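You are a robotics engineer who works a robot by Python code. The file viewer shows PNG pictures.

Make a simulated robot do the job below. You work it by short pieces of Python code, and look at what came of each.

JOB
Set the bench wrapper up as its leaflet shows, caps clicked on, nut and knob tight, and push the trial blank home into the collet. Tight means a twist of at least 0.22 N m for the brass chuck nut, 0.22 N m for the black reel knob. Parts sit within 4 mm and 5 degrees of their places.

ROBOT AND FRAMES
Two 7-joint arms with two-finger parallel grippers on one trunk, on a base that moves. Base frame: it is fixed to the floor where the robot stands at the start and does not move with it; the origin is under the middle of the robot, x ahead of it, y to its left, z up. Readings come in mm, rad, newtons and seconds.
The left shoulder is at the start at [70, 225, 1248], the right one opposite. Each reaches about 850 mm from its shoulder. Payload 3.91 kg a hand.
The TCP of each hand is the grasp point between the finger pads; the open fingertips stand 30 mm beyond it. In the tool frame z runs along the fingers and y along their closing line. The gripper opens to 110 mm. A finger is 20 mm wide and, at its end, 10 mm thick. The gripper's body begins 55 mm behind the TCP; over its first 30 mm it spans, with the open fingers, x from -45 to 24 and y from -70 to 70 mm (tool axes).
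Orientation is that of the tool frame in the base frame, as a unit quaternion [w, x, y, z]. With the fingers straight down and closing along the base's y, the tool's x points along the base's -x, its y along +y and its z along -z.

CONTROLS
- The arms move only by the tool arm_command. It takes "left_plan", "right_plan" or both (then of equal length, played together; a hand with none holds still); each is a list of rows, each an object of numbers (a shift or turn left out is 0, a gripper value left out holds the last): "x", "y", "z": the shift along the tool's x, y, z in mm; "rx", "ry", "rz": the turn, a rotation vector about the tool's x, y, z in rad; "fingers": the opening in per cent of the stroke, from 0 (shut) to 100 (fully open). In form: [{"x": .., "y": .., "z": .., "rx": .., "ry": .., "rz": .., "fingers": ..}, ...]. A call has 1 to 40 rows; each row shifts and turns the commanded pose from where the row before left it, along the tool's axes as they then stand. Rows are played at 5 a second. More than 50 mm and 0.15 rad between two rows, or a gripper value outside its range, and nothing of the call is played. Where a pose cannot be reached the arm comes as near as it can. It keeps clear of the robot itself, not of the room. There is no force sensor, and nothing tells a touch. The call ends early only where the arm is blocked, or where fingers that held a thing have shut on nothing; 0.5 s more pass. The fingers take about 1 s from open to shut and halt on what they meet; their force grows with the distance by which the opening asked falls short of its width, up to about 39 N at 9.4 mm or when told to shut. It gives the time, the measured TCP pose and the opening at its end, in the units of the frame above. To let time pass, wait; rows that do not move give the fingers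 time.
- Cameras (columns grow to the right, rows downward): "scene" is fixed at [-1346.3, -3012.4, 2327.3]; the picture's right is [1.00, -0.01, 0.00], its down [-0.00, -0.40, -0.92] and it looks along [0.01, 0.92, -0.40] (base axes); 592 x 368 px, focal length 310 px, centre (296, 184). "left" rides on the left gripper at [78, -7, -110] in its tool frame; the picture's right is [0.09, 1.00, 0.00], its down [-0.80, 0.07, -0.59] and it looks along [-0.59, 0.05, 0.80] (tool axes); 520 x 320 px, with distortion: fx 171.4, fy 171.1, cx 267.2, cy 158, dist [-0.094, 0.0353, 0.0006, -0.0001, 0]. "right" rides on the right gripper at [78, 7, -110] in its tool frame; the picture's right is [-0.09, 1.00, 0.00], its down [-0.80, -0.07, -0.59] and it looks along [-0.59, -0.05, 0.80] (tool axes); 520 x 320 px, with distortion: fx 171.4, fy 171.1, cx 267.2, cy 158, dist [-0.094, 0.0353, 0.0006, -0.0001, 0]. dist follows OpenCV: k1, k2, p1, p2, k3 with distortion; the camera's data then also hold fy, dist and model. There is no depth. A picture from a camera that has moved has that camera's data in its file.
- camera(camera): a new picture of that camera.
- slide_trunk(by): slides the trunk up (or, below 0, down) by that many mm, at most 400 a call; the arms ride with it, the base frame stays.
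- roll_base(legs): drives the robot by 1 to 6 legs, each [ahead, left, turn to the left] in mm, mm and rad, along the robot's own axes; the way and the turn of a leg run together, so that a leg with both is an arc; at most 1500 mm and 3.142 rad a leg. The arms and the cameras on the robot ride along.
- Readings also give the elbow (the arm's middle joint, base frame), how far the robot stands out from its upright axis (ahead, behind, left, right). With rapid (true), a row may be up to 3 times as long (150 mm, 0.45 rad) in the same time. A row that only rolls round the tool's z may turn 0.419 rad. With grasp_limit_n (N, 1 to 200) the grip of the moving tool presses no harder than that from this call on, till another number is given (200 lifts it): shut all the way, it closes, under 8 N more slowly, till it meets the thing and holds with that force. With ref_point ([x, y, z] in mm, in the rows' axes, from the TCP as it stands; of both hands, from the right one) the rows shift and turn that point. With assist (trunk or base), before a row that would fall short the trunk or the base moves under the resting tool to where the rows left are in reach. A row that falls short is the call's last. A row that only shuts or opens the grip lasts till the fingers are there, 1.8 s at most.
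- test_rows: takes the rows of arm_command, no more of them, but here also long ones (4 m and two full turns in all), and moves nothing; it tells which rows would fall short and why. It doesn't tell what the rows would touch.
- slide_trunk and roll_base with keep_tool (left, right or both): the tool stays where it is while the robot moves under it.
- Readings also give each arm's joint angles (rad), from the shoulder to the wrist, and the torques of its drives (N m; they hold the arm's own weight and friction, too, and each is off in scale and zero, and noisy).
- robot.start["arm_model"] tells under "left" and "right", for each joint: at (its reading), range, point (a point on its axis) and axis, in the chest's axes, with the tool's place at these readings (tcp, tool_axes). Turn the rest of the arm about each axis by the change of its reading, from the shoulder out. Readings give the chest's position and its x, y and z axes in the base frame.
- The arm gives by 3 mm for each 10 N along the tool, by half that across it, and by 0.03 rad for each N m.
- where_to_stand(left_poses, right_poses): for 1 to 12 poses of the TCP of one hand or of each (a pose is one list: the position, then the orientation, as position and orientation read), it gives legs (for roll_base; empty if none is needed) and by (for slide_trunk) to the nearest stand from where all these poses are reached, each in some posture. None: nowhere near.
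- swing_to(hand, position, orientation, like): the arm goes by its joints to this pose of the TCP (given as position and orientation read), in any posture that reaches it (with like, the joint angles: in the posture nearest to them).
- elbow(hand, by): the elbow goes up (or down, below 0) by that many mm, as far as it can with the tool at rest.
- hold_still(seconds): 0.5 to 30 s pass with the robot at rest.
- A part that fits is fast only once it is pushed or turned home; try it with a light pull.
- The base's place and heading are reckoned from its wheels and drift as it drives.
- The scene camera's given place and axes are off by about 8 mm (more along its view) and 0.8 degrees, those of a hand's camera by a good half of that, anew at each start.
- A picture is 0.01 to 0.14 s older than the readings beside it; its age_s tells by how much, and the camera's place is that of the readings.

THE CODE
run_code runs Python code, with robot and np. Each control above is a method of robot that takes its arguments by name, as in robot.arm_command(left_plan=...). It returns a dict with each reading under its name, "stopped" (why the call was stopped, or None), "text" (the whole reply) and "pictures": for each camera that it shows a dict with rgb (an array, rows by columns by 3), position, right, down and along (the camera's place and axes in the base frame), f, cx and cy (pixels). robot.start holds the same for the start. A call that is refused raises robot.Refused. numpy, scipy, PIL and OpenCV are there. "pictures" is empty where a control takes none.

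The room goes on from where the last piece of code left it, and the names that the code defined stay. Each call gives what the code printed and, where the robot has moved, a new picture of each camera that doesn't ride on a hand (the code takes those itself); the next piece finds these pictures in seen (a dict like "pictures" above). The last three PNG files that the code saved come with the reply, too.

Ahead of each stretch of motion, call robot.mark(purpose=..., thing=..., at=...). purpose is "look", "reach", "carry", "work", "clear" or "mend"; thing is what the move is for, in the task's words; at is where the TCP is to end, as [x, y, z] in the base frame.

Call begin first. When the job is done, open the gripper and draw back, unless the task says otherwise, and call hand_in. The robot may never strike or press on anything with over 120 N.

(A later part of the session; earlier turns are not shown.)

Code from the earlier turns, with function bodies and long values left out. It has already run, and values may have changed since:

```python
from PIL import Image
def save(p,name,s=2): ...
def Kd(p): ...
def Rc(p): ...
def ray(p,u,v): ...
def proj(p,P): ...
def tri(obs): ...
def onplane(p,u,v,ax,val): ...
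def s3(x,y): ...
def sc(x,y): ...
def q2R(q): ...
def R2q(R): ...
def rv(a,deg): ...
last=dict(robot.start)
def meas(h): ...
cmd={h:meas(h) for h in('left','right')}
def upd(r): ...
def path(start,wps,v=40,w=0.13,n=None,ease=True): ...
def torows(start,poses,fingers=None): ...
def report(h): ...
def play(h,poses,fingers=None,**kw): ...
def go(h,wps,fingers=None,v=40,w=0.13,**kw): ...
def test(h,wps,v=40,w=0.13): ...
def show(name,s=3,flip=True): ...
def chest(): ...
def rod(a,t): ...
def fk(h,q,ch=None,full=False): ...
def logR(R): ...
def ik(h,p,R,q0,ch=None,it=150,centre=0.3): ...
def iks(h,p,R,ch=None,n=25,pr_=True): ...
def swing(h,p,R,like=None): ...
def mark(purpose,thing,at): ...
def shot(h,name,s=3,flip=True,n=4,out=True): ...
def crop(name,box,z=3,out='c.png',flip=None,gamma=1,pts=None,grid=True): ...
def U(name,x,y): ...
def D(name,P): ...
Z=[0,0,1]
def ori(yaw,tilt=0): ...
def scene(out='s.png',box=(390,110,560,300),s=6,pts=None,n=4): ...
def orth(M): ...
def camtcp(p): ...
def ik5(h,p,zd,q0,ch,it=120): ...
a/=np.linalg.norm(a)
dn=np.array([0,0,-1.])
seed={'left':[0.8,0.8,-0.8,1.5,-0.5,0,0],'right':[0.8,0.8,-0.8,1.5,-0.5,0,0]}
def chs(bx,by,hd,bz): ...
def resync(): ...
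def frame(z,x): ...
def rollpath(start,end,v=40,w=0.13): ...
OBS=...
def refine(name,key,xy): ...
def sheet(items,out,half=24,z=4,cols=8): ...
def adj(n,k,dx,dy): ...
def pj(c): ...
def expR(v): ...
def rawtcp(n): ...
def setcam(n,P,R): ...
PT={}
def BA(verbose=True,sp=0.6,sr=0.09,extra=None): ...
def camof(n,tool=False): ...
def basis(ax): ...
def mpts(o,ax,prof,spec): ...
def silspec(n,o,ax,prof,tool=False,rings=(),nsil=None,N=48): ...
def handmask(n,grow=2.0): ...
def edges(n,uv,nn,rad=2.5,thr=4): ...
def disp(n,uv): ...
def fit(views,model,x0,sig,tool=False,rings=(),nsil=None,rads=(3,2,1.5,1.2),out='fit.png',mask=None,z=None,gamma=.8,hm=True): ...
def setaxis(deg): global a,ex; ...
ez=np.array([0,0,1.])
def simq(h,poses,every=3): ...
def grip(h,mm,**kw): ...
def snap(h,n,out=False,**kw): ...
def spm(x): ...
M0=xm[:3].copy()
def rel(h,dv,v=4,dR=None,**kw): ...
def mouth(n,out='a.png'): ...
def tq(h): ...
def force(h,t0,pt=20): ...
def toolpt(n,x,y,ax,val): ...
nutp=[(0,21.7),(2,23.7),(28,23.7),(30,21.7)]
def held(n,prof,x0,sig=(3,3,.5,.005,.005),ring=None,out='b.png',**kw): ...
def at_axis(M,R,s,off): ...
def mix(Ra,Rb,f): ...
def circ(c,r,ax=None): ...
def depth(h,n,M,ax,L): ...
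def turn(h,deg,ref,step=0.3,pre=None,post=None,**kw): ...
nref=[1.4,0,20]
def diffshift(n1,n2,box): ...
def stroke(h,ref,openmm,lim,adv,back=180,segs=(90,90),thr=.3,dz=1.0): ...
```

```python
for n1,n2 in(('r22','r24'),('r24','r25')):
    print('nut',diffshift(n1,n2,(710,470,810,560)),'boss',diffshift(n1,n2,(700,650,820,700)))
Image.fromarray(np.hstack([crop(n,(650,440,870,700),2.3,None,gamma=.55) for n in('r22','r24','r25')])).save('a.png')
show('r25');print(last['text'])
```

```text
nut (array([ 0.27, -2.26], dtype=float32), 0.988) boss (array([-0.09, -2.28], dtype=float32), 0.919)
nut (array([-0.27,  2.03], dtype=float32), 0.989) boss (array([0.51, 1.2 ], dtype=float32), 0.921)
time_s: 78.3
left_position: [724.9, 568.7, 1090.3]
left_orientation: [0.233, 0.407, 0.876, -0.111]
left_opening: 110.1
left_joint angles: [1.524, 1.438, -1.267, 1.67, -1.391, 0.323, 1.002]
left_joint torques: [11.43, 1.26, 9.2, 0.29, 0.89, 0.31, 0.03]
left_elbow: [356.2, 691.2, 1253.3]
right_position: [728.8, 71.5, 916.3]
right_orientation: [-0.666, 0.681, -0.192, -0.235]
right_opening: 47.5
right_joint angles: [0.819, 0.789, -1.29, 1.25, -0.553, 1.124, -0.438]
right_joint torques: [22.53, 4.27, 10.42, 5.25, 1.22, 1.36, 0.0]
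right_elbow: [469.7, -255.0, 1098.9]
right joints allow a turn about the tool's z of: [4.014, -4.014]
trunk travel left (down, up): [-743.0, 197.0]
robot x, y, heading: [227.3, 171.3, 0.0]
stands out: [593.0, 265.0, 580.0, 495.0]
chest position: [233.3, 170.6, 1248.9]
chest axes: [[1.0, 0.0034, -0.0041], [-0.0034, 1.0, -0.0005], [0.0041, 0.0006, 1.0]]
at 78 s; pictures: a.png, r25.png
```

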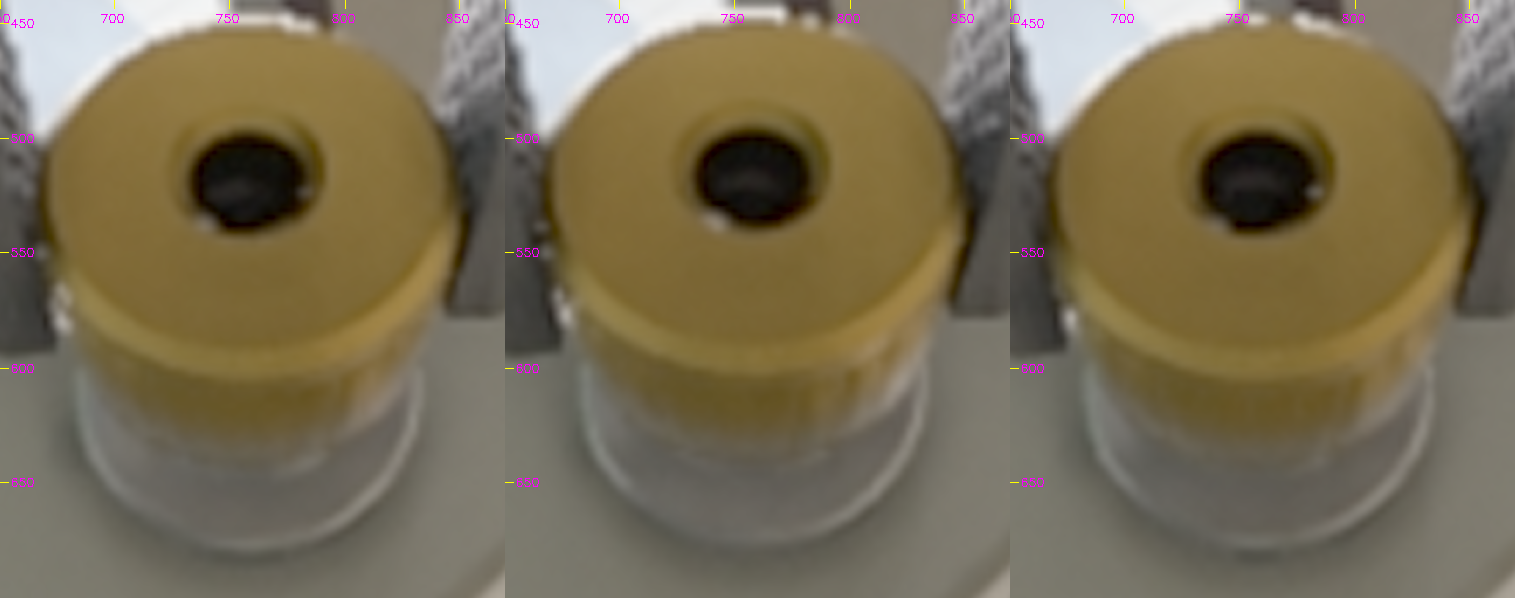

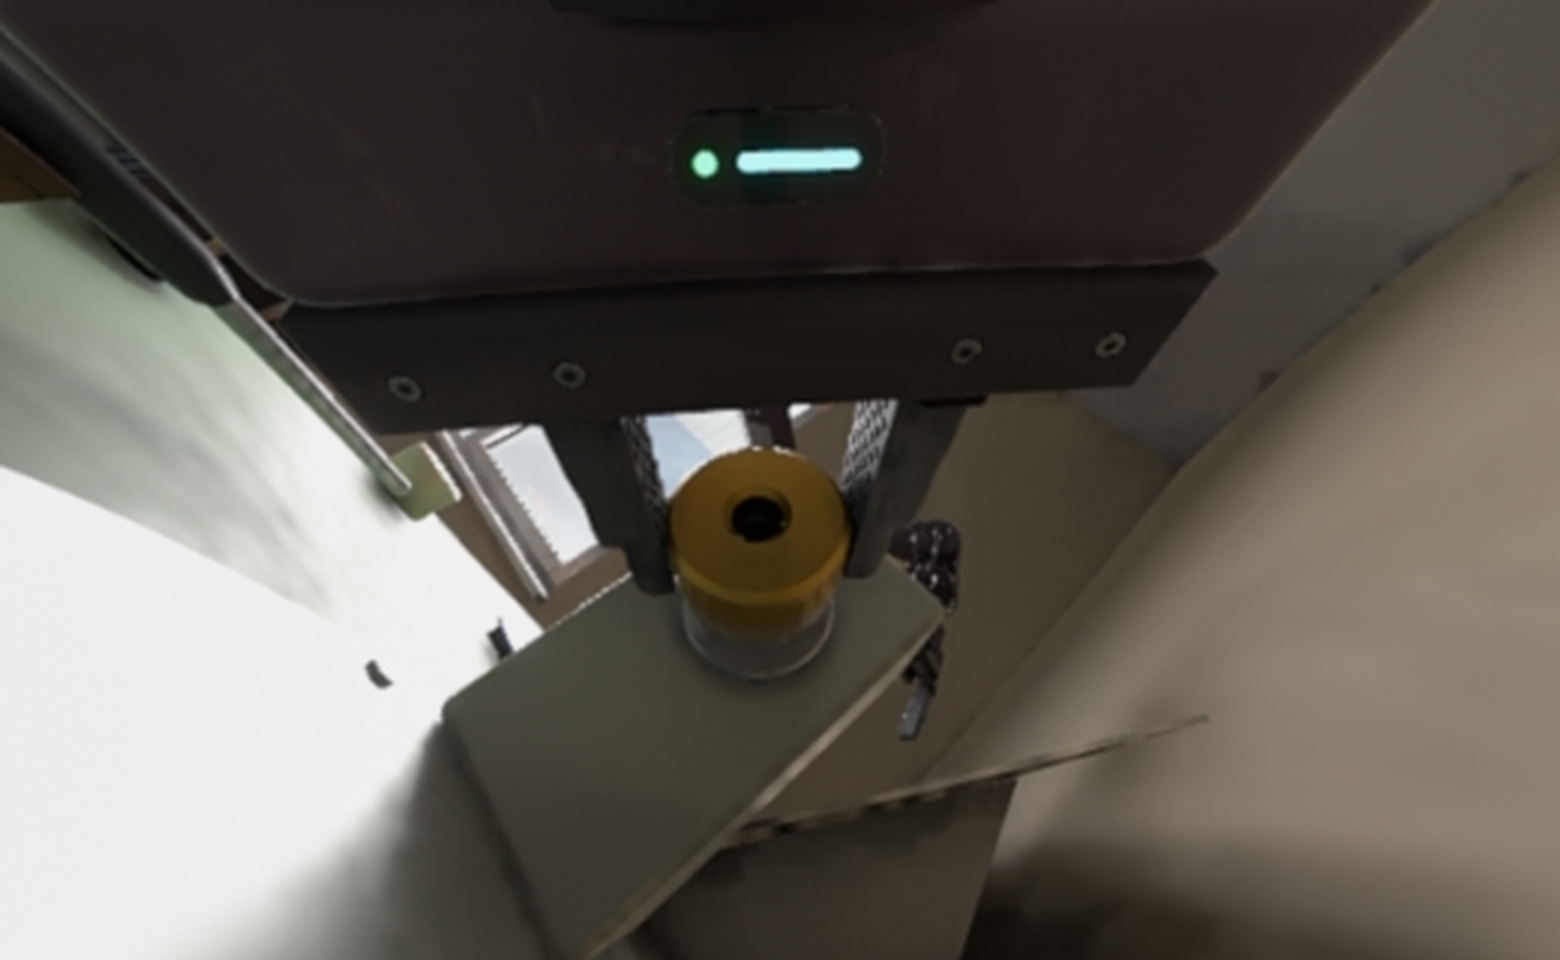

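```python
mark('work','brass chuck nut',cmd['right'][0]+1*a)
tight=stroke('right',nref,60,16,-0.3,dz=.6);print(tight)
snap('right','r26');depth('right','r26',M0,a,33.3)
print('nut',diffshift('r25','r26',(710,470,810,560)),'boss',diffshift('r25','r26',(700,650,820,700)))
```

```text
right pos [732.9  72.8 913.5] err [ 2.34  0.59 -0.65] rot err deg [ 0.15 -0.02 -0.11] open 59.5 stopped None t 81.6
   q [ 1.09  0.75 -1.98  1.21  0.64  1.12 -2.73] tq [19.43  3.84  7.51  0.93  1.37  0.31  0.05]
right pos [731.6  72.5 914.6] err [1.04 0.29 0.45] rot err deg [-0.03  0.1  -0.14] open 47.5 stopped None t 82.9
   q [ 1.1   0.76 -1.99  1.22  0.63  1.12 -2.73] tq [24.02  2.66  9.05  1.84  2.01  0.11 -0.05]
right pos [729.7  71.9 914.1] err [ 1.12 -0.79  0.29] rot err deg [-0.06  0.02 -0.1 ] open 47.5 stopped None t 84.9
   q [ 0.97  0.82 -1.65  1.28  0.05  1.16 -1.58] tq [21.29  6.12  8.86  2.58  1.31  0.58  0.06]
right pos [729.7  73.8 916.7] err [1.5  0.53 0.94] rot err deg [0.01 0.25 0.01] open 47.5 stopped None t 86.9
   q [ 0.82  0.79 -1.3   1.25 -0.54  1.12 -0.42] tq [22.7   4.22 10.81  5.19  1.36  0.98  0.07]
False
r26 tcp [729.08  73.35 916.26] off [0.88 0.08 0.51] [-0.01  0.17  0.05]
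   depth 10.9 cmd depth 10.9 axis in tool [0.73 0.31]
nut (array([ 0.12, -0.63], dtype=float32), 0.998) boss (array([-0.01, -1.21], dtype=float32), 0.955)
at 87 s; pictures: scene
```

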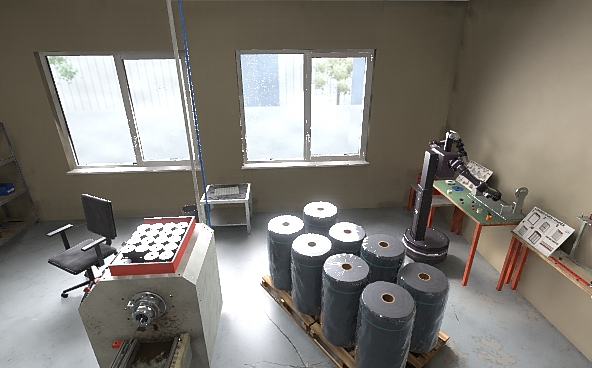

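```python
mark('work','brass chuck nut',cmd['right'][0]+1*a)
tight=stroke('right',nref,60,16,-0.1,dz=.6);print(tight)
snap('right','r27');depth('right','r27',M0,a,33.3)
print('nut',diffshift('r26','r27',(710,470,810,560)),'boss',diffshift('r26','r27',(700,650,820,700)))
```

```text
right pos [731.4  73.6 915.1] err [0.91 0.29 0.95] rot err deg [ 0.06 -0.28 -0.17] open 60.5 stopped None t 90.2
   q [ 1.09  0.77 -1.96  1.23  0.57  1.12 -2.78] tq [20.37  4.28  7.75  1.26  1.4   0.19 -0.07]
right pos [732.4  73.8 914.8] err [1.91 0.49 0.65] rot err deg [-0.13 -0.01 -0.19] open 47.3 stopped None t 92.1
   q [ 1.09  0.77 -1.96  1.24  0.56  1.12 -2.78] tq [22.35  2.64 10.01  2.63  2.16  0.29  0.01]
right pos [730.6  72.9 913.5] err [ 2.09 -0.89 -0.31] rot err deg [ 0.02 -0.09 -0.07] open 47.3 stopped None t 94.1
   q [ 0.95  0.82 -1.62  1.28 -0.01  1.15 -1.62] tq [21.27  3.03 10.27  4.42  1.55  0.62  0.04]
right pos [729.3  74.7 915.8] err [1.17 0.33 0.04] rot err deg [-0.01  0.18 -0.06] open 47.3 stopped None t 96.2
   q [ 0.81  0.78 -1.26  1.25 -0.58  1.11 -0.46] tq [24.8   2.1  11.76  6.27  1.27  1.8   0.09]
False
r27 tcp [728.84  74.66 915.95] off [0.71 0.29 0.19] [-0.03  0.13  0.01]
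   depth 12.2 cmd depth 12.0 axis in tool [ 0.67 -0.04]
nut (array([ 0.18, -1.14], dtype=float32), 0.989) boss (array([-1.02, -1.43], dtype=float32), 0.894)
at 96 s; pictures: scene
```

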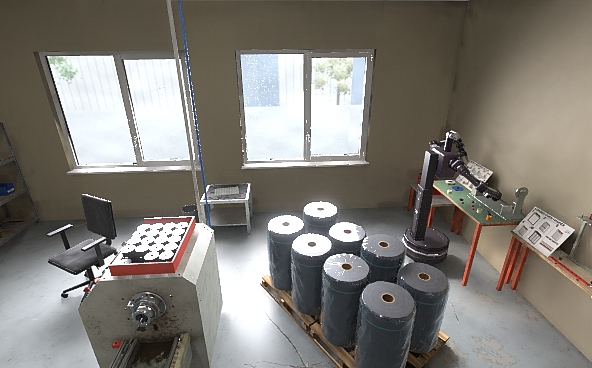

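```python
mark('work','brass chuck nut',cmd['right'][0]+1*a)
tight=stroke('right',nref,60,16,-0.5,dz=.5,thr=.25);print(tight)
snap('right','r28');depth('right','r28',M0,a,33.3)
print('nut',diffshift('r27','r28',(710,470,810,560)),'boss',diffshift('r27','r28',(700,650,820,700)))
Image.fromarray(np.hstack([crop(n,(700,470,820,570),4,None,gamma=.45) for n in('r22','r26','r28')])).save('a.png')
```

```text
right pos [732.1  74.6 915.1] err [1.65 0.59 0.95] rot err deg [-0.03  0.1  -0.14] open 60.2 stopped None t 99.5
   q [ 1.1   0.76 -1.97  1.23  0.59  1.12 -2.76] tq [19.56  3.61  7.84  1.14  1.34  0.31  0.04]
right pos [731.8  75.  914.5] err [1.35 0.99 0.35] rot err deg [-0.06 -0.08  0.04] open 47.4 stopped None t 101.0
   q [ 1.1   0.76 -1.97  1.23  0.59  1.12 -2.76] tq [24.41  4.92  9.96  0.91  2.05 -0.14  0.08]
right pos [729.9  74.7 914. ] err [1.43 0.31 0.19] rot err deg [-0.1   0.13  0.15] open 47.2 stopped None t 103.1
   q [ 0.96  0.82 -1.63  1.29  0.01  1.15 -1.61] tq [21.8   3.81  9.04  4.67  1.35  1.13  0.02]
right pos [729.6  76.7 915.5] err [ 1.5   1.84 -0.26] rot err deg [0.03 0.33 0.09] open 47.4 stopped None t 105.3
   q [ 0.81  0.78 -1.28  1.25 -0.56  1.12 -0.44] tq [23.54  5.36 10.22  4.32  1.13  1.42 -0.15]
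False
r28 tcp [729.59  76.4  915.44] off [ 1.49  1.53 -0.32] [0.01 0.27 0.09]
   depth 13.9 cmd depth 12.5 axis in tool [-0.3   0.04]
nut (array([-0.72, -2.17], dtype=float32), 0.99) boss (array([ 0.02, -2.38], dtype=float32), 0.922)
at 105 s; pictures: scene, a.png
```

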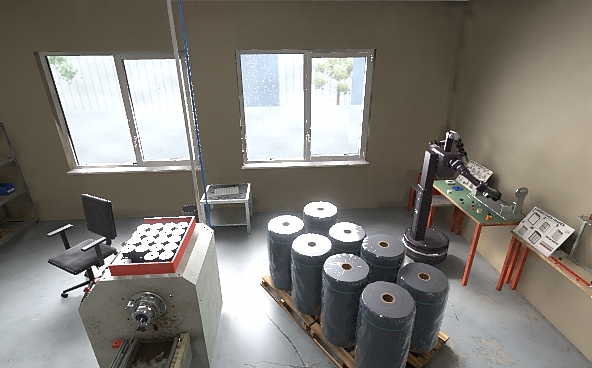

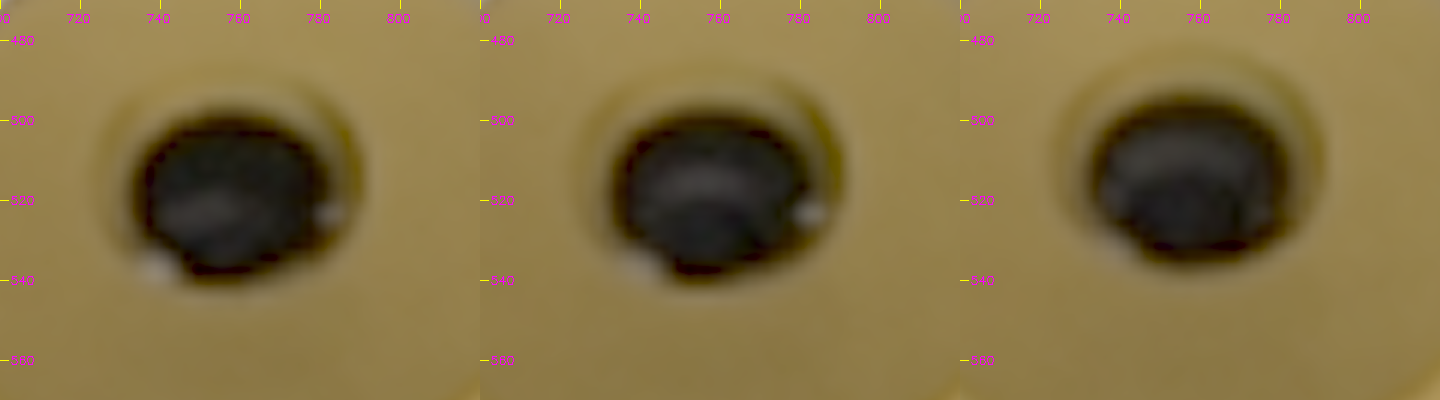

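```python
mark('work','brass chuck nut',cmd['right'][0]+1*a)
tight=stroke('right',nref,60,16,-0.6,dz=.4,thr=.25,segs=(60,60,60));print(tight)
snap('right','r29');depth('right','r29',M0,a,33.3)
print('nut',diffshift('r28','r29',(710,470,810,560)),'boss',diffshift('r28','r29',(700,650,820,700)))
Image.fromarray(np.hstack([crop(n,(700,470,820,570),4,None,gamma=.45) for n in('r27','r28','r29')])).save('a.png')
```

```text
right pos [732.   75.5 914.2] err [1.58 1.09 0.05] rot err deg [-0.13 -0.11  0.06] open 60.1 stopped None t 108.6
   q [ 1.11  0.76 -1.99  1.23  0.61  1.11 -2.75] tq [21.03  3.98  7.41  1.34  1.4   0.16 -0.08]
right pos [730.   76.  915.1] err [-0.42  1.59  0.95] rot err deg [0.01 0.25 0.01] open 47.4 stopped None t 110.3
   q [ 1.1   0.76 -1.98  1.23  0.61  1.11 -2.75] tq [25.02  3.89  9.33  1.42  2.2   0.25 -0.07]
right pos [729.2  74.6 915.7] err [ 0.07 -0.13  2.14] rot err deg [-0.01 -0.13  0.18] open 47.4 stopped None t 111.9
   q [ 1.02  0.81 -1.76  1.28  0.23  1.15 -1.98] tq [18.    6.06  7.34  1.76  0.97  0.54  0.28]
True
r29 tcp [729.56  75.23 915.62] off [0.42 0.5  2.06] [ 0.   -0.19  0.08]
   depth 12.8 cmd depth 12.3 axis in tool [-0.04 -0.16]
nut (array([-0.96, -5.58], dtype=float32), 0.96) boss (array([-0.87, -6.42], dtype=float32), 0.817)
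at 112 s; pictures: scene, a.png
```

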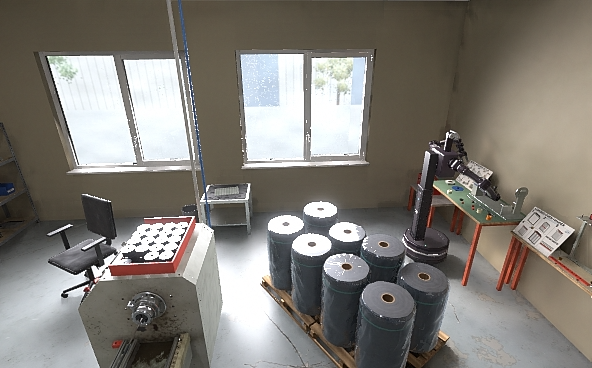

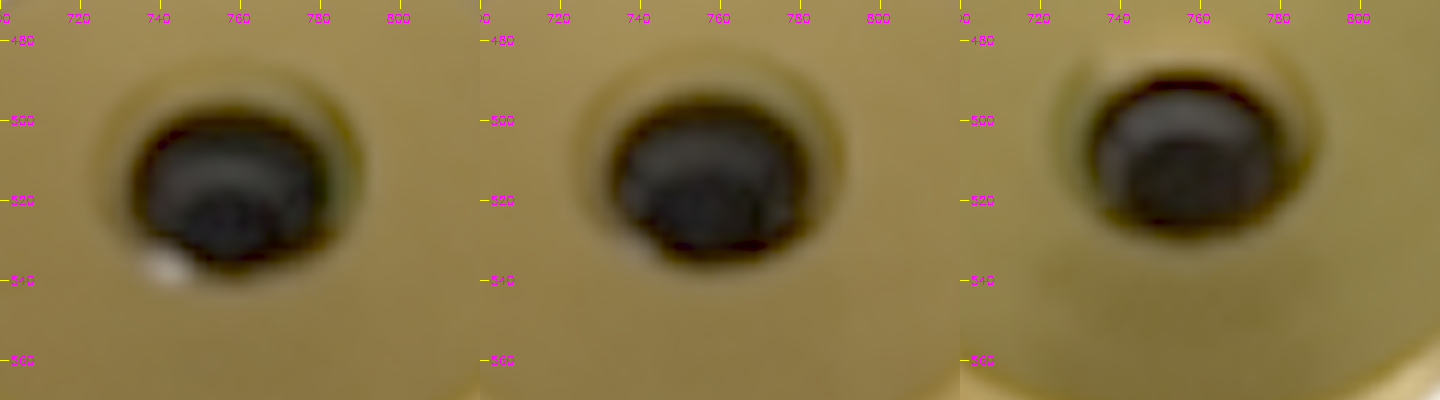

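```python
mark('work','brass chuck nut',cmd['right'][0])
turn('right',20,[0,0,20],step=.12,pre=[{'x':1.0,'fingers':0},{'z':0}],grasp_limit_n=30)
snap('right','r30');depth('right','r30',M0,a,33.3)
Image.fromarray(np.hstack([crop(n,(650,430,870,700),3,None,gamma=.8) for n in('r29','r30')])).save('a.png')
```

```text
right pos [729.7  74.3 915.7] err [ 0.48 -0.43  1.14] rot err deg [ 0.11 -0.51  0.07] open 47.7 stopped None t 113.3
   q [ 0.98  0.82 -1.68  1.29  0.1   1.15 -1.73] tq [17.94  4.65  6.83  2.4   0.74  0.6   0.32]
r30 tcp [730.32  75.09 916.43] off [1.1  0.36 1.87] [ 0.11 -0.55  0.03]
   depth 12.6 cmd depth 12.3 axis in tool [-1.17 -0.49]
at 113 s; pictures: scene, a.png
```

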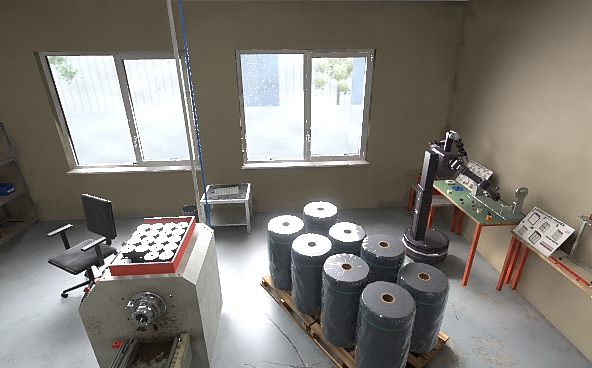

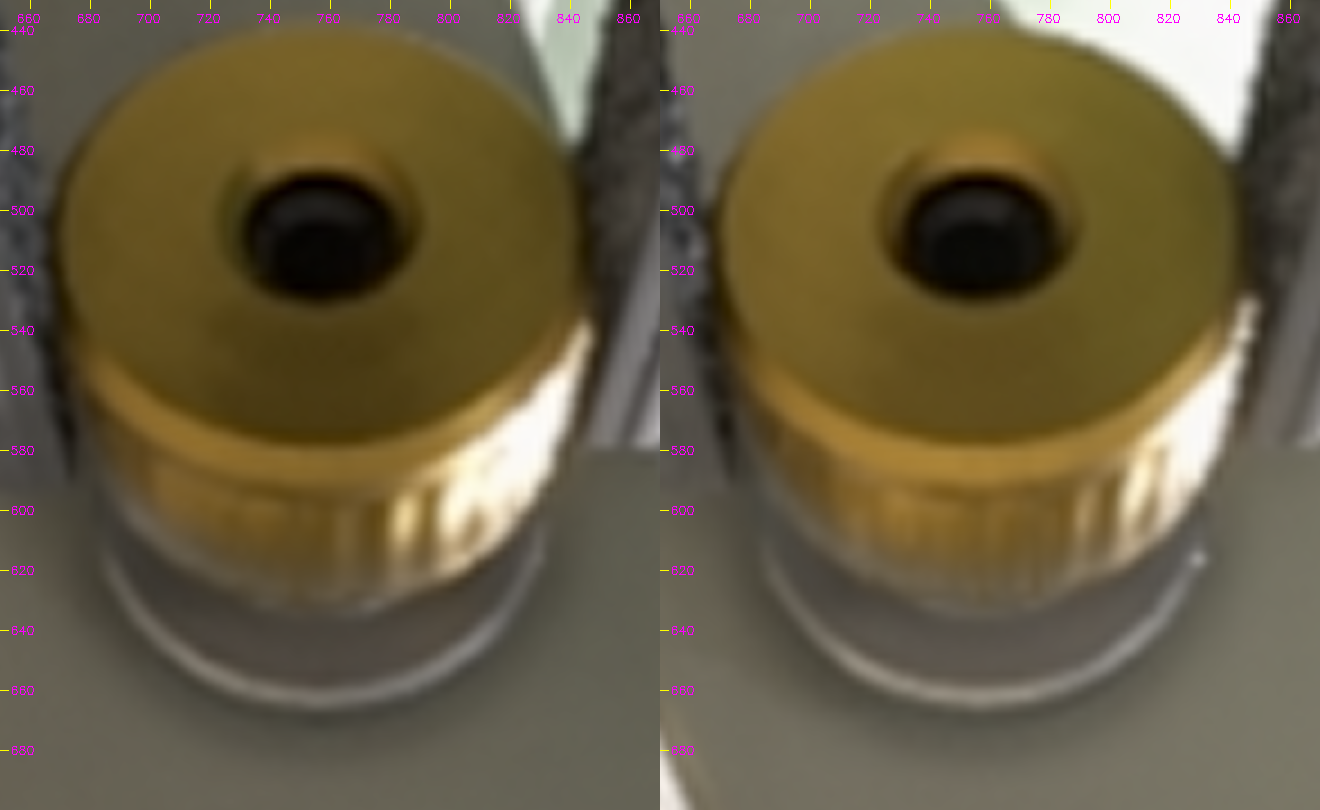

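```python
turn('right',18,[-0.5,0,20],step=.1,pre=[{'x':0.6,'fingers':0},{'z':0},{'z':0}],grasp_limit_n=200)
snap('right','r31');depth('right','r31',M0,a,33.3)
Image.fromarray(np.hstack([crop(n,(650,430,870,700),3,None,gamma=.8) for n in('r30','r31')])).save('a.png')
```

```text
right pos [730.8  75.6 916.7] err [1.2  0.84 1.69] rot err deg [ 0.08 -0.54  0.36] open 47.8 stopped None t 115.2
   q [ 0.96  0.82 -1.61  1.29 -0.02  1.15 -1.49] tq [20.6   5.52  8.43  3.5   0.96  1.02  0.45]
r31 tcp [731.07  75.87 916.37] off [1.46 1.11 1.36] [ 0.02 -0.52  0.23]
   depth 13.3 cmd depth 12.3 axis in tool [-1.69 -0.7 ]
at 115 s; pictures: scene, a.png
```

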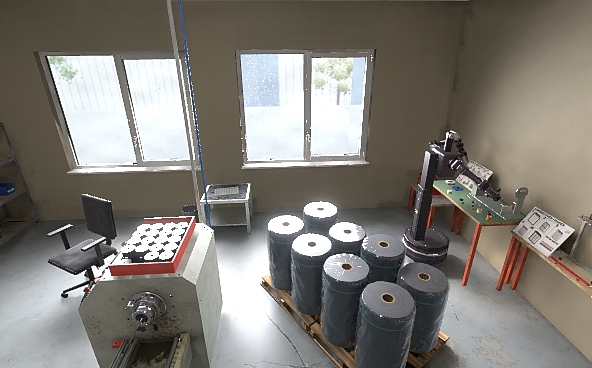

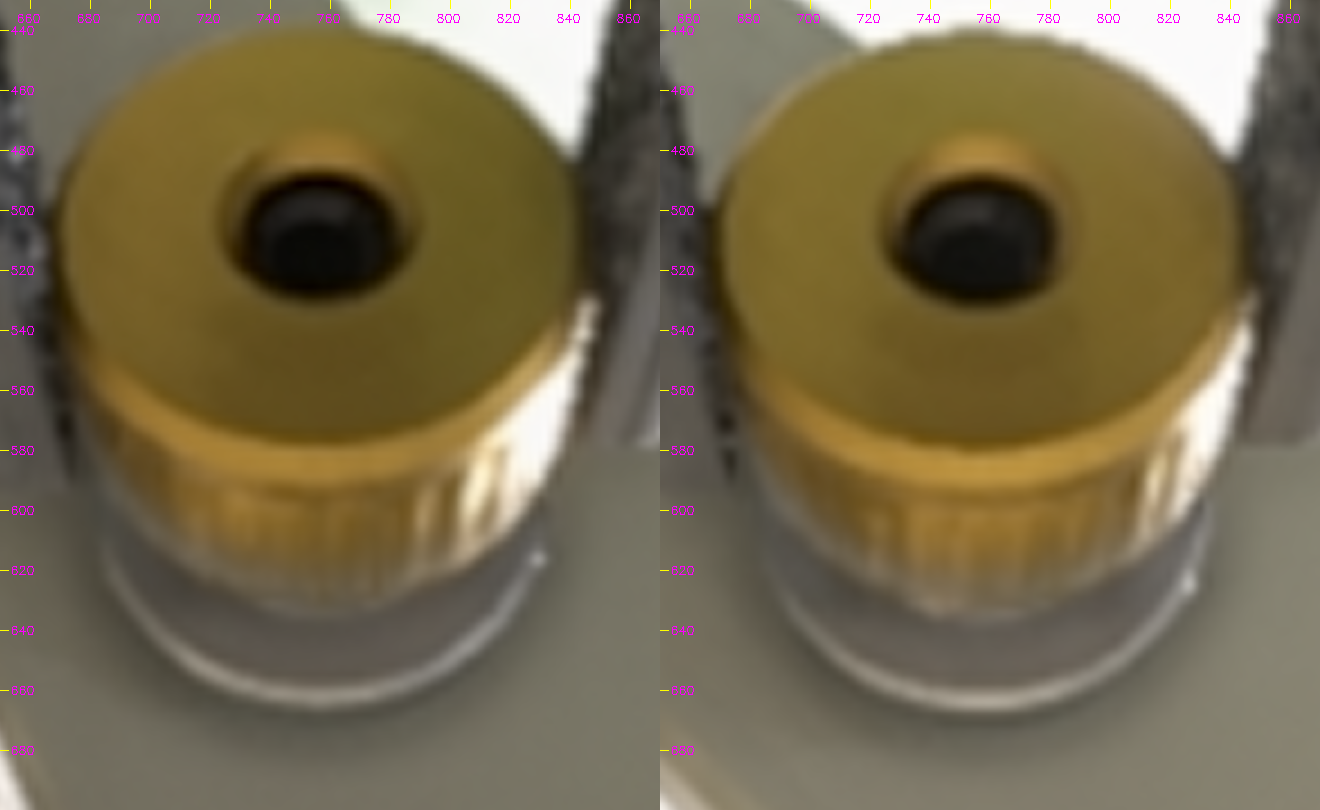

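```python
print('reel',tri([U('l0',1181,504),U('r6',793,649),U('r18',905,777)]))
for q in[(808,621),(798,572),(783,503),(778,415)]:
    o,r=ray(*U('r2',*q));print(o+r*((PT['p3']-o)@a)/(r@a))
kB=[('left','w1',(441,243,835),dn),('left','w2',(531,-220,835),dn),('left','orange',(544,-366,835),dn),('left','cap1',(465,-16,832),dn),('left','cap1up',(465,-16,890),dn),('left','knob',(482,52,832),dn),('left','reel',(565,520,835),dn),('left','pin1',(720,-250,900),-a),('left','pin3',(852,-250,910),-a),('left','pin4',(852,-240,1060),-a),('right','blank',(590,-110,850),dn),('right','blank2',(740,-120,935),dn)]
print([k[1] for k in kB])
for bx,by,hd in[(200,-160,-20),(170,-170,-18),(170,-200,-12),(150,-170,-22),(180,-200,-8)]:
    for bz in(1250,1300):
        print(bx,by,hd,bz,np.array([ik5(h,np.array(p,float),z,seed[h],chs(bx,by,hd,bz))[1] for h,n,p,z in kB]))
```

```text
reel (array([576.69, 524.54, 826.02]), [1.6, 1.0, 0.7])
[ 718.18 -227.07  901.22]
[ 769.29 -223.89  905.34]
[ 854.31 -218.62  906.07]
[ 901.64 -215.68  997.06]
['w1', 'w2', 'orange', 'cap1', 'cap1up', 'knob', 'reel', 'pin1', 'pin3', 'pin4', 'blank', 'blank2']
200 -160 -20 1250 [ 0.27  0.39  0.31  0.1  -0.14  0.1   0.8   1.04  0.82  0.9   0.01 -0.69]
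200 -160 -20 1300 [ 0.4   0.39  0.31  0.25  0.07  0.25  0.9   1.09  0.57  0.91  0.01 -0.59]
170 -170 -18 1250 [ 0.33  0.39  0.31  0.16  0.01  0.18  0.76  1.09  0.56  0.89 -0.06 -0.67]
170 -170 -18 1300 [ 0.46  0.4   0.31  0.31  0.14  0.33  0.6   1.02 -0.04  0.94 -0.08 -0.67]
170 -200 -12 1250 [ 0.41  0.39  0.28  0.2   0.05  0.25  0.42  0.97  0.31  0.9   0.   -0.53]
170 -200 -12 1300 [ 0.53  0.4   0.28  0.35  0.18  0.38  0.34  0.95 -0.09  0.82 -0.01 -0.53]
150 -170 -22 1250 [ 0.36  0.39  0.37  0.17  0.02  0.2   0.78  1.13  0.51  0.9  -0.34 -0.92]
150 -170 -22 1300 [ 0.49  0.4   0.36  0.32  0.15  0.34  0.56  1.08 -0.06  0.92 -0.23 -0.98]
180 -200 -8 1250 [ 0.4   0.39  0.2   0.22  0.07  0.26  0.44  0.92  0.07  0.9   0.1  -0.32]
180 -200 -8 1300 [ 0.53  0.39  0.2   0.36  0.19  0.4   0.34  0.89 -0.11  0.78  0.09 -0.26]
at 115 s; pictures: none, as the robot has not moved
```

```python
p,R=cmd['right']
az=np.radians(64);Rp=frame([np.cos(az),np.sin(az),-0.12],ez)@rv(Z,25)
park=(np.array([600,-170,1080.]),Rp)
wp=[(p-32*a+2*ez,R),(p-50*a+70*ez-30*ex,R),park]
simq('right',path(cmd['right'],wp))
r=test('right',wp)
if 'every row' in r['text']:
    mark('clear','brass chuck nut',park[0])
    grip('right',64)
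    go('right',wp,v=32);snap('right','r32',out=True)
```

```text
[730.79  55.56 916.22] [ 0.95  0.84 -1.59  1.26 -0.06  1.2  -1.51] 0.0 0.81 elb [ 475.89 -262.38 1122.01] j5 [ 690.47 -164.56  960.74] j6 [ 742.54 -134.08  916.21]
[691.39   1.64 995.52] [ 0.92  1.19 -1.43  1.63 -0.16  1.12 -1.52] 0.0 0.88 elb [ 406.92 -323.58 1171.06] j5 [ 640.1  -220.44 1042.17] j6 [ 692.73 -188.32  999.49]
[ 641.54  -91.98 1041.6 ] [ 0.66  1.64 -1.28  1.91  0.17  1.04 -1.44] 0.0 0.60 elb [ 304.63 -353.62 1254.02] j5 [ 531.35 -296.04 1090.  ] j6 [ 596.47 -275.76 1058.85]
[ 600. -170. 1080.] [ 0.58  1.96 -1.4   2.    0.63  1.03 -1.31] 0.0 0.52 elb [ 252.66 -338.22 1330.23] j5 [ 444.21 -345.34 1118.38] j6 [ 517.28 -339.55 1102.63]
every row is in reach
right pos [731.1  76.1 916.7] err [1.5  1.34 1.69] rot err deg [-0.09 -0.22  0.12] open 63.4 stopped None t 116.6
   q [ 0.96  0.81 -1.61  1.28 -0.02  1.15 -1.49] tq [19.11  4.09  8.11  2.29  1.27  0.54 -0.1 ]
right pos [ 602.1 -170.8 1078.7] err [ 2.1 -0.8 -1.3] rot err deg [-0.06  0.19 -0.02] open 63.4 stopped None t 120.1
   q [ 0.95  1.97 -1.61  2.02  0.33  1.06 -1.45] tq [ 3.36 11.55  8.18  0.63  1.42  0.26 -0.11]
r32 tcp [ 601.81 -171.05 1078.91] off [ 1.81 -1.05 -1.09] [-0.1   0.19 -0.01]
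at 120 s; pictures: scene, r32.png
```

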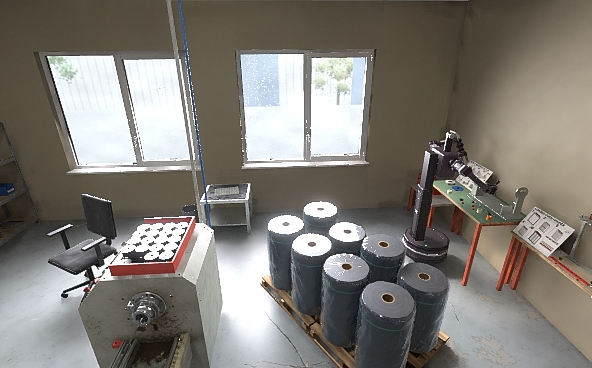

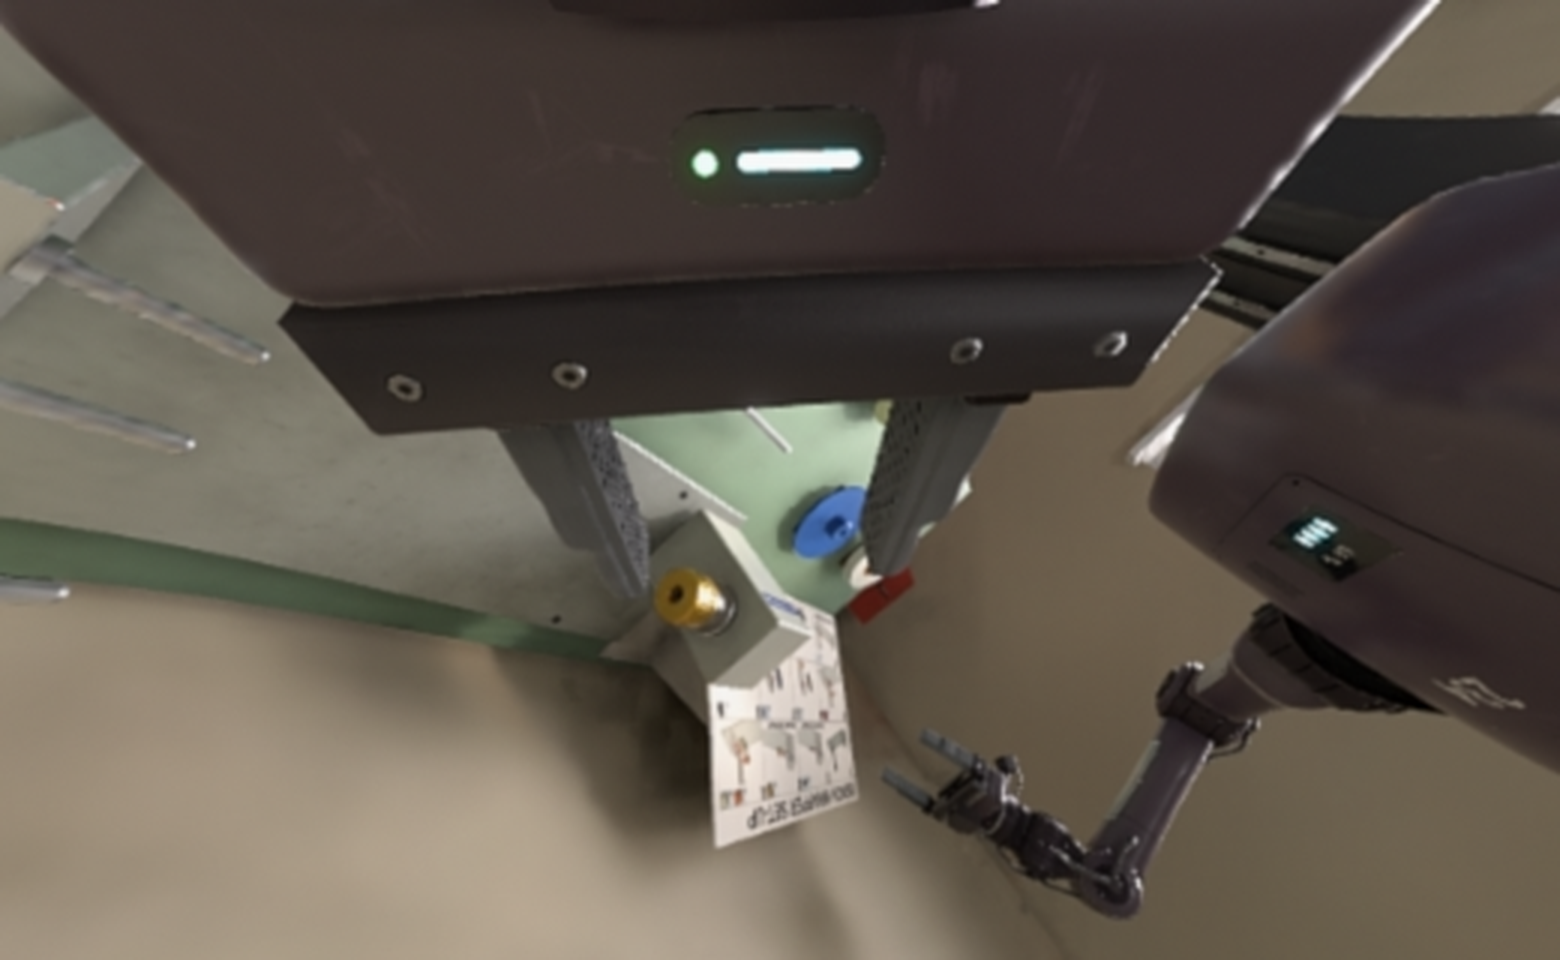

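```python
OBS['r32']={'p2':(268,357),'p3':(194,444),'p4':(68,594),'s1':(683.5,495),'s4':(556,619),'bl_l':(790,450),'flange':(843,528)}
OBS['r2'].update(p1=(807,621),p2=(797,572),p4=(777,415))
OBS['r18']={'s1':(1001,496),'bl_l':(1180,715),'flange':(957,759),'tc2':(1055,901)}
def roll_to(x,y,hd):
    bx,by,h0=last['robot x, y, heading'];t=np.radians(hd)-h0
    d=np.array([[np.cos(h0),np.sin(h0)],[-np.sin(h0),np.cos(h0)]])@[x-bx,y-by]
    V=np.array([[np.sin(t)/t,-(1-np.cos(t))/t],[(1-np.cos(t))/t,np.sin(t)/t]]) if abs(t)>1e-4 else np.eye(2)
    l=np.linalg.solve(V,d);r=robot.roll_base(legs=[[float(l[0]),float(l[1]),float(t)]]);upd(r);resync();print(r['text'])
mark('reach','white roller',[767,62,1089])
roll_to(175,-175,-17);cur_stand=2
snap('left','l6',out=True);snap('right','r33',out=True)
```

```text
time_s: 123.0
left_position: [770.9, 71.8, 1090.0]
left_orientation: [0.216, 0.526, 0.81, -0.141]
left_opening: 110.1
left_joint angles: [1.524, 1.433, -1.267, 1.662, -1.393, 0.321, 1.0]
left_joint torques: [11.69, 0.51, 9.04, 0.03, 0.89, 0.22, 0.06]
left_elbow: [451.3, 294.1, 1252.3]
right_position: [442.7, -602.7, 1078.5]
right_orientation: [-0.394, 0.734, 0.146, 0.533]
right_opening: 63.4
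right_joint angles: [0.946, 1.965, -1.614, 2.018, 0.332, 1.056, -1.447]
right_joint torques: [4.4, 10.73, 7.86, 0.19, 1.51, 0.31, -0.06]
right_elbow: [31.8, -656.1, 1303.9]
trunk travel left (down, up): [-743.0, 197.0]
robot x, y, heading: [183.9, -163.8, -0.278]
stands out: [563.0, 265.0, 578.0, 568.0]
chest position: [184.5, -171.1, 1247.2]
chest axes: [[0.9603, -0.279, -0.0024], [0.279, 0.9603, 0.0008], [0.0021, -0.0014, 1.0]]
l6 tcp [ 770.51   71.74 1089.97] off [-0.39 -0.06 -0.03] [ 0.02  0.02 -0.07]
r33 tcp [ 443.06 -602.76 1078.91] off [ 0.36 -0.06  0.41] [-0.02 -0.07 -0.05]
at 123 s; pictures: scene, l6.png, r33.png
```

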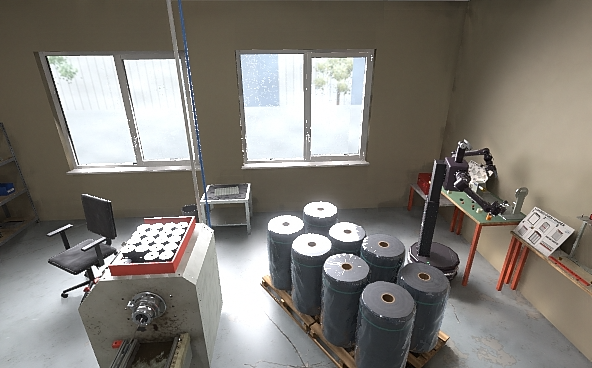

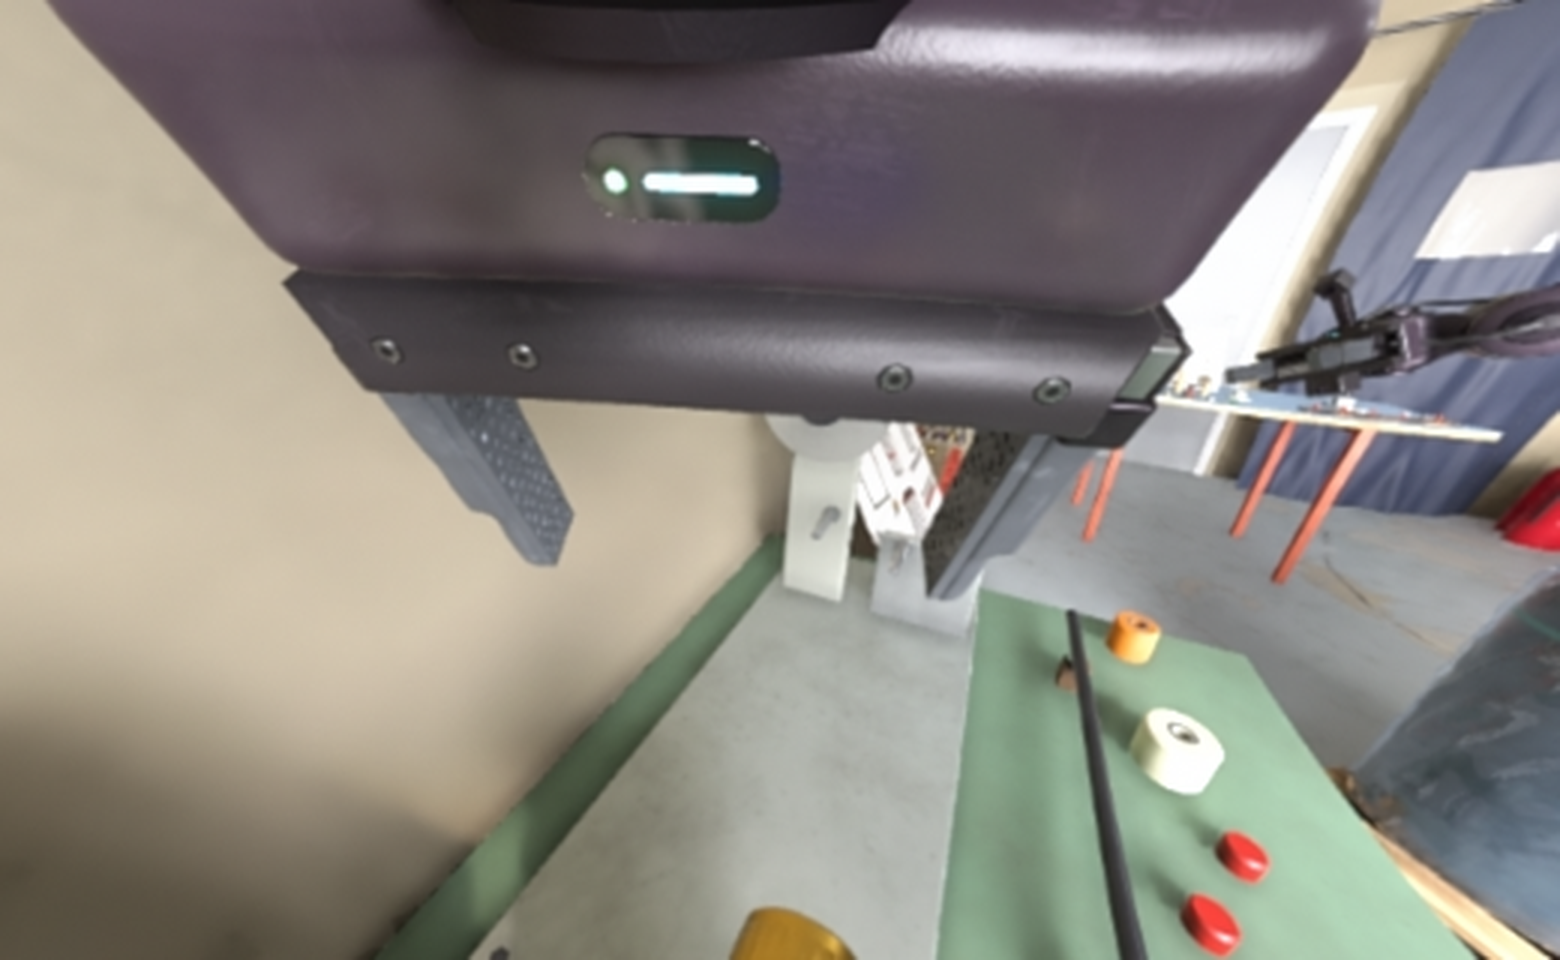

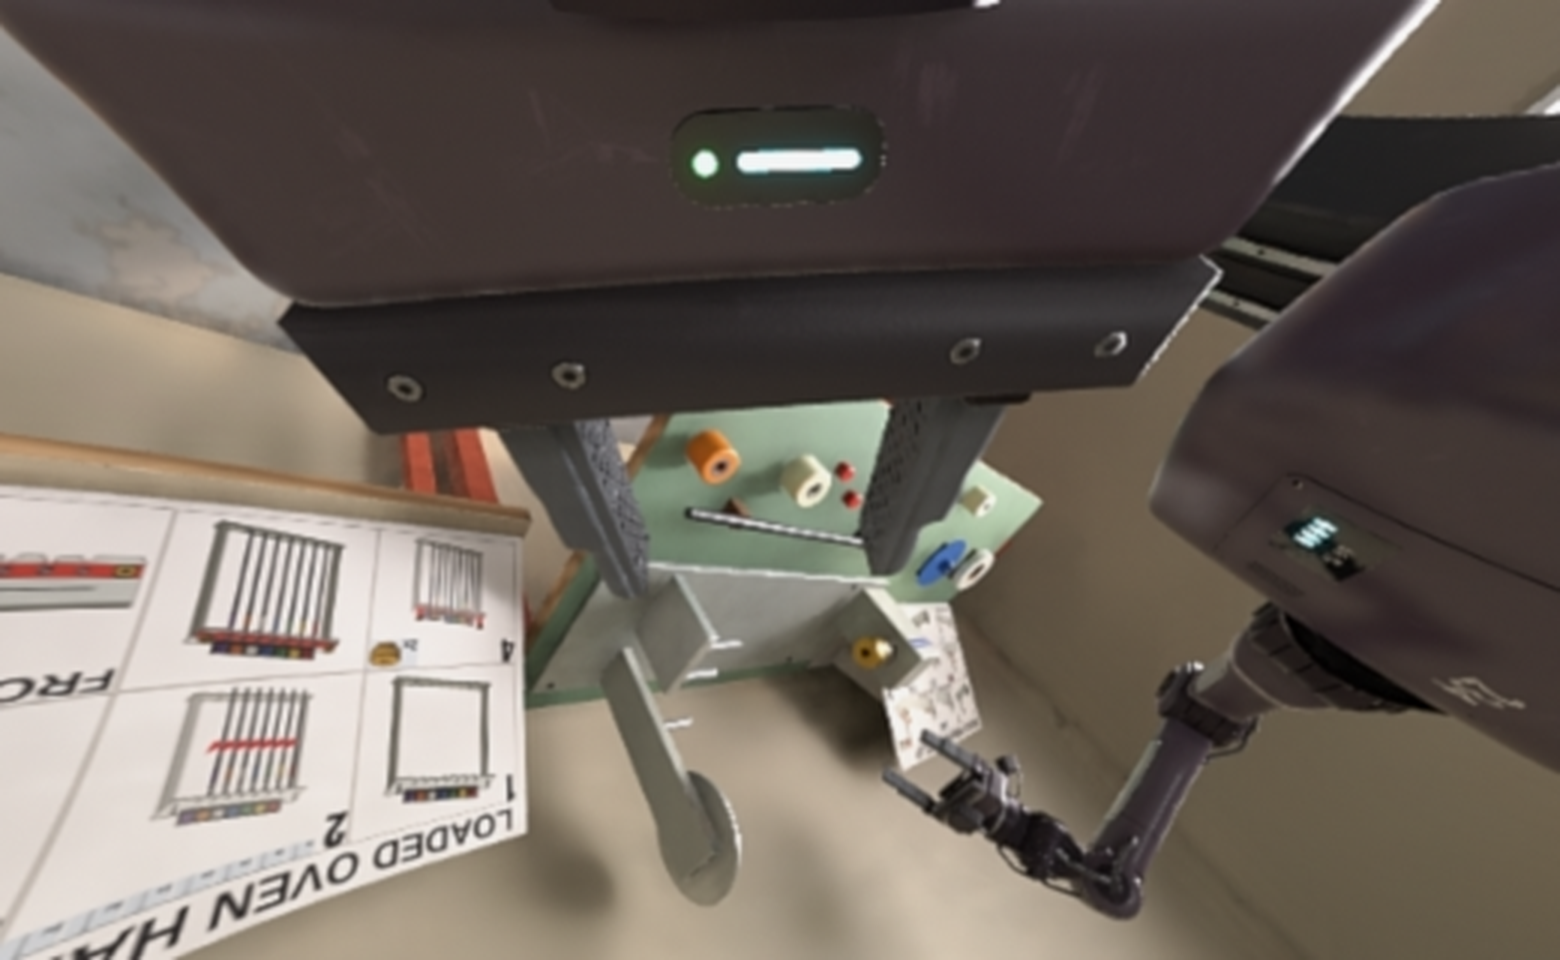

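```python
OBS['l6']={'orange':(1139,622),'w2':(1184,735),'cap3':refine('l6','cap3',(1244,856)),'cap2':refine('l6','cap2',(1212,924)),'tc':(1246,653),'bl_r':(1072,612),'p3':(816,536),'p2':(895,570)}
OBS['r33']={'orange':(719,466),'w2':(814,488),'cap3':refine('r33','cap3',(845,470)),'cap2':refine('r33','cap2',(851,498)),'bl_r':(688,513),'p1':(741,644),'p2':(718,673),'p3':(691,722),'s3':(551,686),'tc2':(1042,502),'nutface':(868,653)}
OBS['r32']['nutface']=(677,596)
s=BA()
sheet([(n,k,v) for n in('l6','r33','r32') for k,v in OBS[n].items() if not k.startswith('cap')],'a.png')
```

```text
cost 1321.8926777849101 n 206
L [-3.74 -4.46  2.79  0.15  0.13 -0.21] [0.53 0.41 0.79 0.09 0.13 0.1 ]
R [-4.88 -0.64  4.4  -0.19  0.04  0.03] [0.4  0.31 0.58 0.07 0.08 0.07] fing [ 0.49 -0.24]
stands [ 1.05 -0.32 -0.05  2.57 -0.92  0.14]
l0 [ 0.34  0.14  0.36  0.01 -0.07  0.01]
r0 [ 0.07 -0.09 -0.28 -0.05  0.01 -0.07]
l2 [-0.4  -0.05  0.02 -0.04  0.04 -0.01]
r2 [-0.07 -0.25 -0.48  0.    0.11 -0.22]
l3 [ 0.06  0.12  0.02 -0.02 -0.01 -0.  ]
r3 [-0.08  0.07 -0.08 -0.02 -0.01  0.06]
r4 [-0.12  0.47  0.13  0.03 -0.   -0.  ]
r5 [-0.02 -0.01 -0.25 -0.02  0.01 -0.04]
r6 [ 0.12  0.22 -0.36 -0.02 -0.07 -0.06]
r7 [-0.44  0.14 -0.07  0.01  0.   -0.  ]
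r10 [-0.27  0.79  0.32  0.04 -0.03 -0.05]
r32 [ 1.63 -1.19 53.15 -4.05 -1.67  0.48]
r18 [-0.16 -0.62  0.37  0.    0.04  0.05]
l6 [-0.36 -0.04 -0.73  0.13 -0.    0.01]
r33 [ 0.32  0.05 -0.31 -0.02  0.06 -0.1 ]
{'l0': {}, 'r0': {}, 'l2': {'bl_l': [0.9, -0.1]}, 'r2': {'s3': [0.6, -0.9], 'p3': [-0.3, -0.9], 'h1': [0.1, 0.9], 'p2': [-1.1, -0.4], 'p4': [0.6, -10.6]}, 'l3': {'s1': [0.8, 0.5]}, 'r3': {'p3': [1.2, 0.4]}, 'r4': {}, 'r5': {}, 'r6': {}, 'r7': {}, 'r10': {}, 'r32': {'p2': [0.1, -6.7], 'p3': [3.5, -16.0], 's1': [-1.6, 5.5], 's4': [-0.5, 10.5], 'bl_l': [1.0, 3.1]}, 'r18': {'s1': [0.3, 0.9], 'bl_l': [-0.3, -0.8]}, 'l6': {}, 'r33': {'w2': [-0.0, -0.7], 'p3': [-0.4, 1.2], 'nutface': [1.6, -0.7]}, 'Fr3': [[-0.4, 0.4], [-0.8, 0.2], [0.4, 0.2], [0.3, -0.3]], 'Fr4': [[-0.9, 0.3], [-0.2, 1.4], [0.9, 0.1], [0.9, 0.0]], 'Fl1': [[0.1, 0.1], [-0.4, 0.2], [0.3, 0.0], [0.2, -0.1]]}
tc [ 429.94 -424.78  798.3 ] [1.12 1.23 1.03]
collet [ 475.41 -354.5   846.9 ] [1.05 1.17 1.15]
orange [ 547.65 -365.76  833.4 ] [1.01 1.11 1.1 ]
cap1 [467.63 -15.44 807.94] [1.26 1.36 0.87]
cap2 [536.96 -94.13 808.34] [1.05 1.15 0.86]
knob [485.    52.05 817.25] [1.31 1.29 0.79]
nut [603.94 220.35 828.23] [1.58 1.35 0.88]
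bl_r [ 607.79 -357.19  829.84] [1.08 1.19 1.13]
bl_l [576.93 140.1  831.2 ] [1.41 1.23 0.67]
tc2 [364.59 615.46 802.37] [2.53 2.87 1.73]
cap3 [ 506.47 -152.84  807.71] [1.   1.14 0.7 ]
w1 [444.15 243.61 835.35] [1.65 1.45 0.91]
w2 [ 534.12 -219.47  834.09] [0.96 1.16 0.72]
s1 [684.97 107.56 811.48] [1.35 1.28 0.89]
s2 [ 714.58 -360.76  810.38] [1.9  1.29 2.37]
flange [588.73 351.99 833.21] [1.78 1.33 0.71]
mouth [730.22  96.35 916.4 ] [1.54 2.07 1.54]
h1 [685.15 139.73 969.54] [1.51 1.72 0.96]
h2 [771.   145.26 969.47] [1.7  2.02 1.09]
s3 [ 913.84 -346.38  806.85] [2.94 1.64 2.13]
p3 [ 849.14 -216.76  912.15] [1.27 1.45 1.15]
p1 [ 722.57 -225.27  897.83] [1.53 1.57 1.82]
p2 [ 773.82 -225.31  898.08] [1.34 1.85 1.41]
p4 [ 930.49 -215.97  915.72] [11.    2.12 13.56]
s4 [888.48 119.12 796.26] [2.71 1.54 3.91]
nutface [770.67 154.46 889.96] [ 5.74 12.13  7.2 ]
at 123 s; pictures: a.png
```

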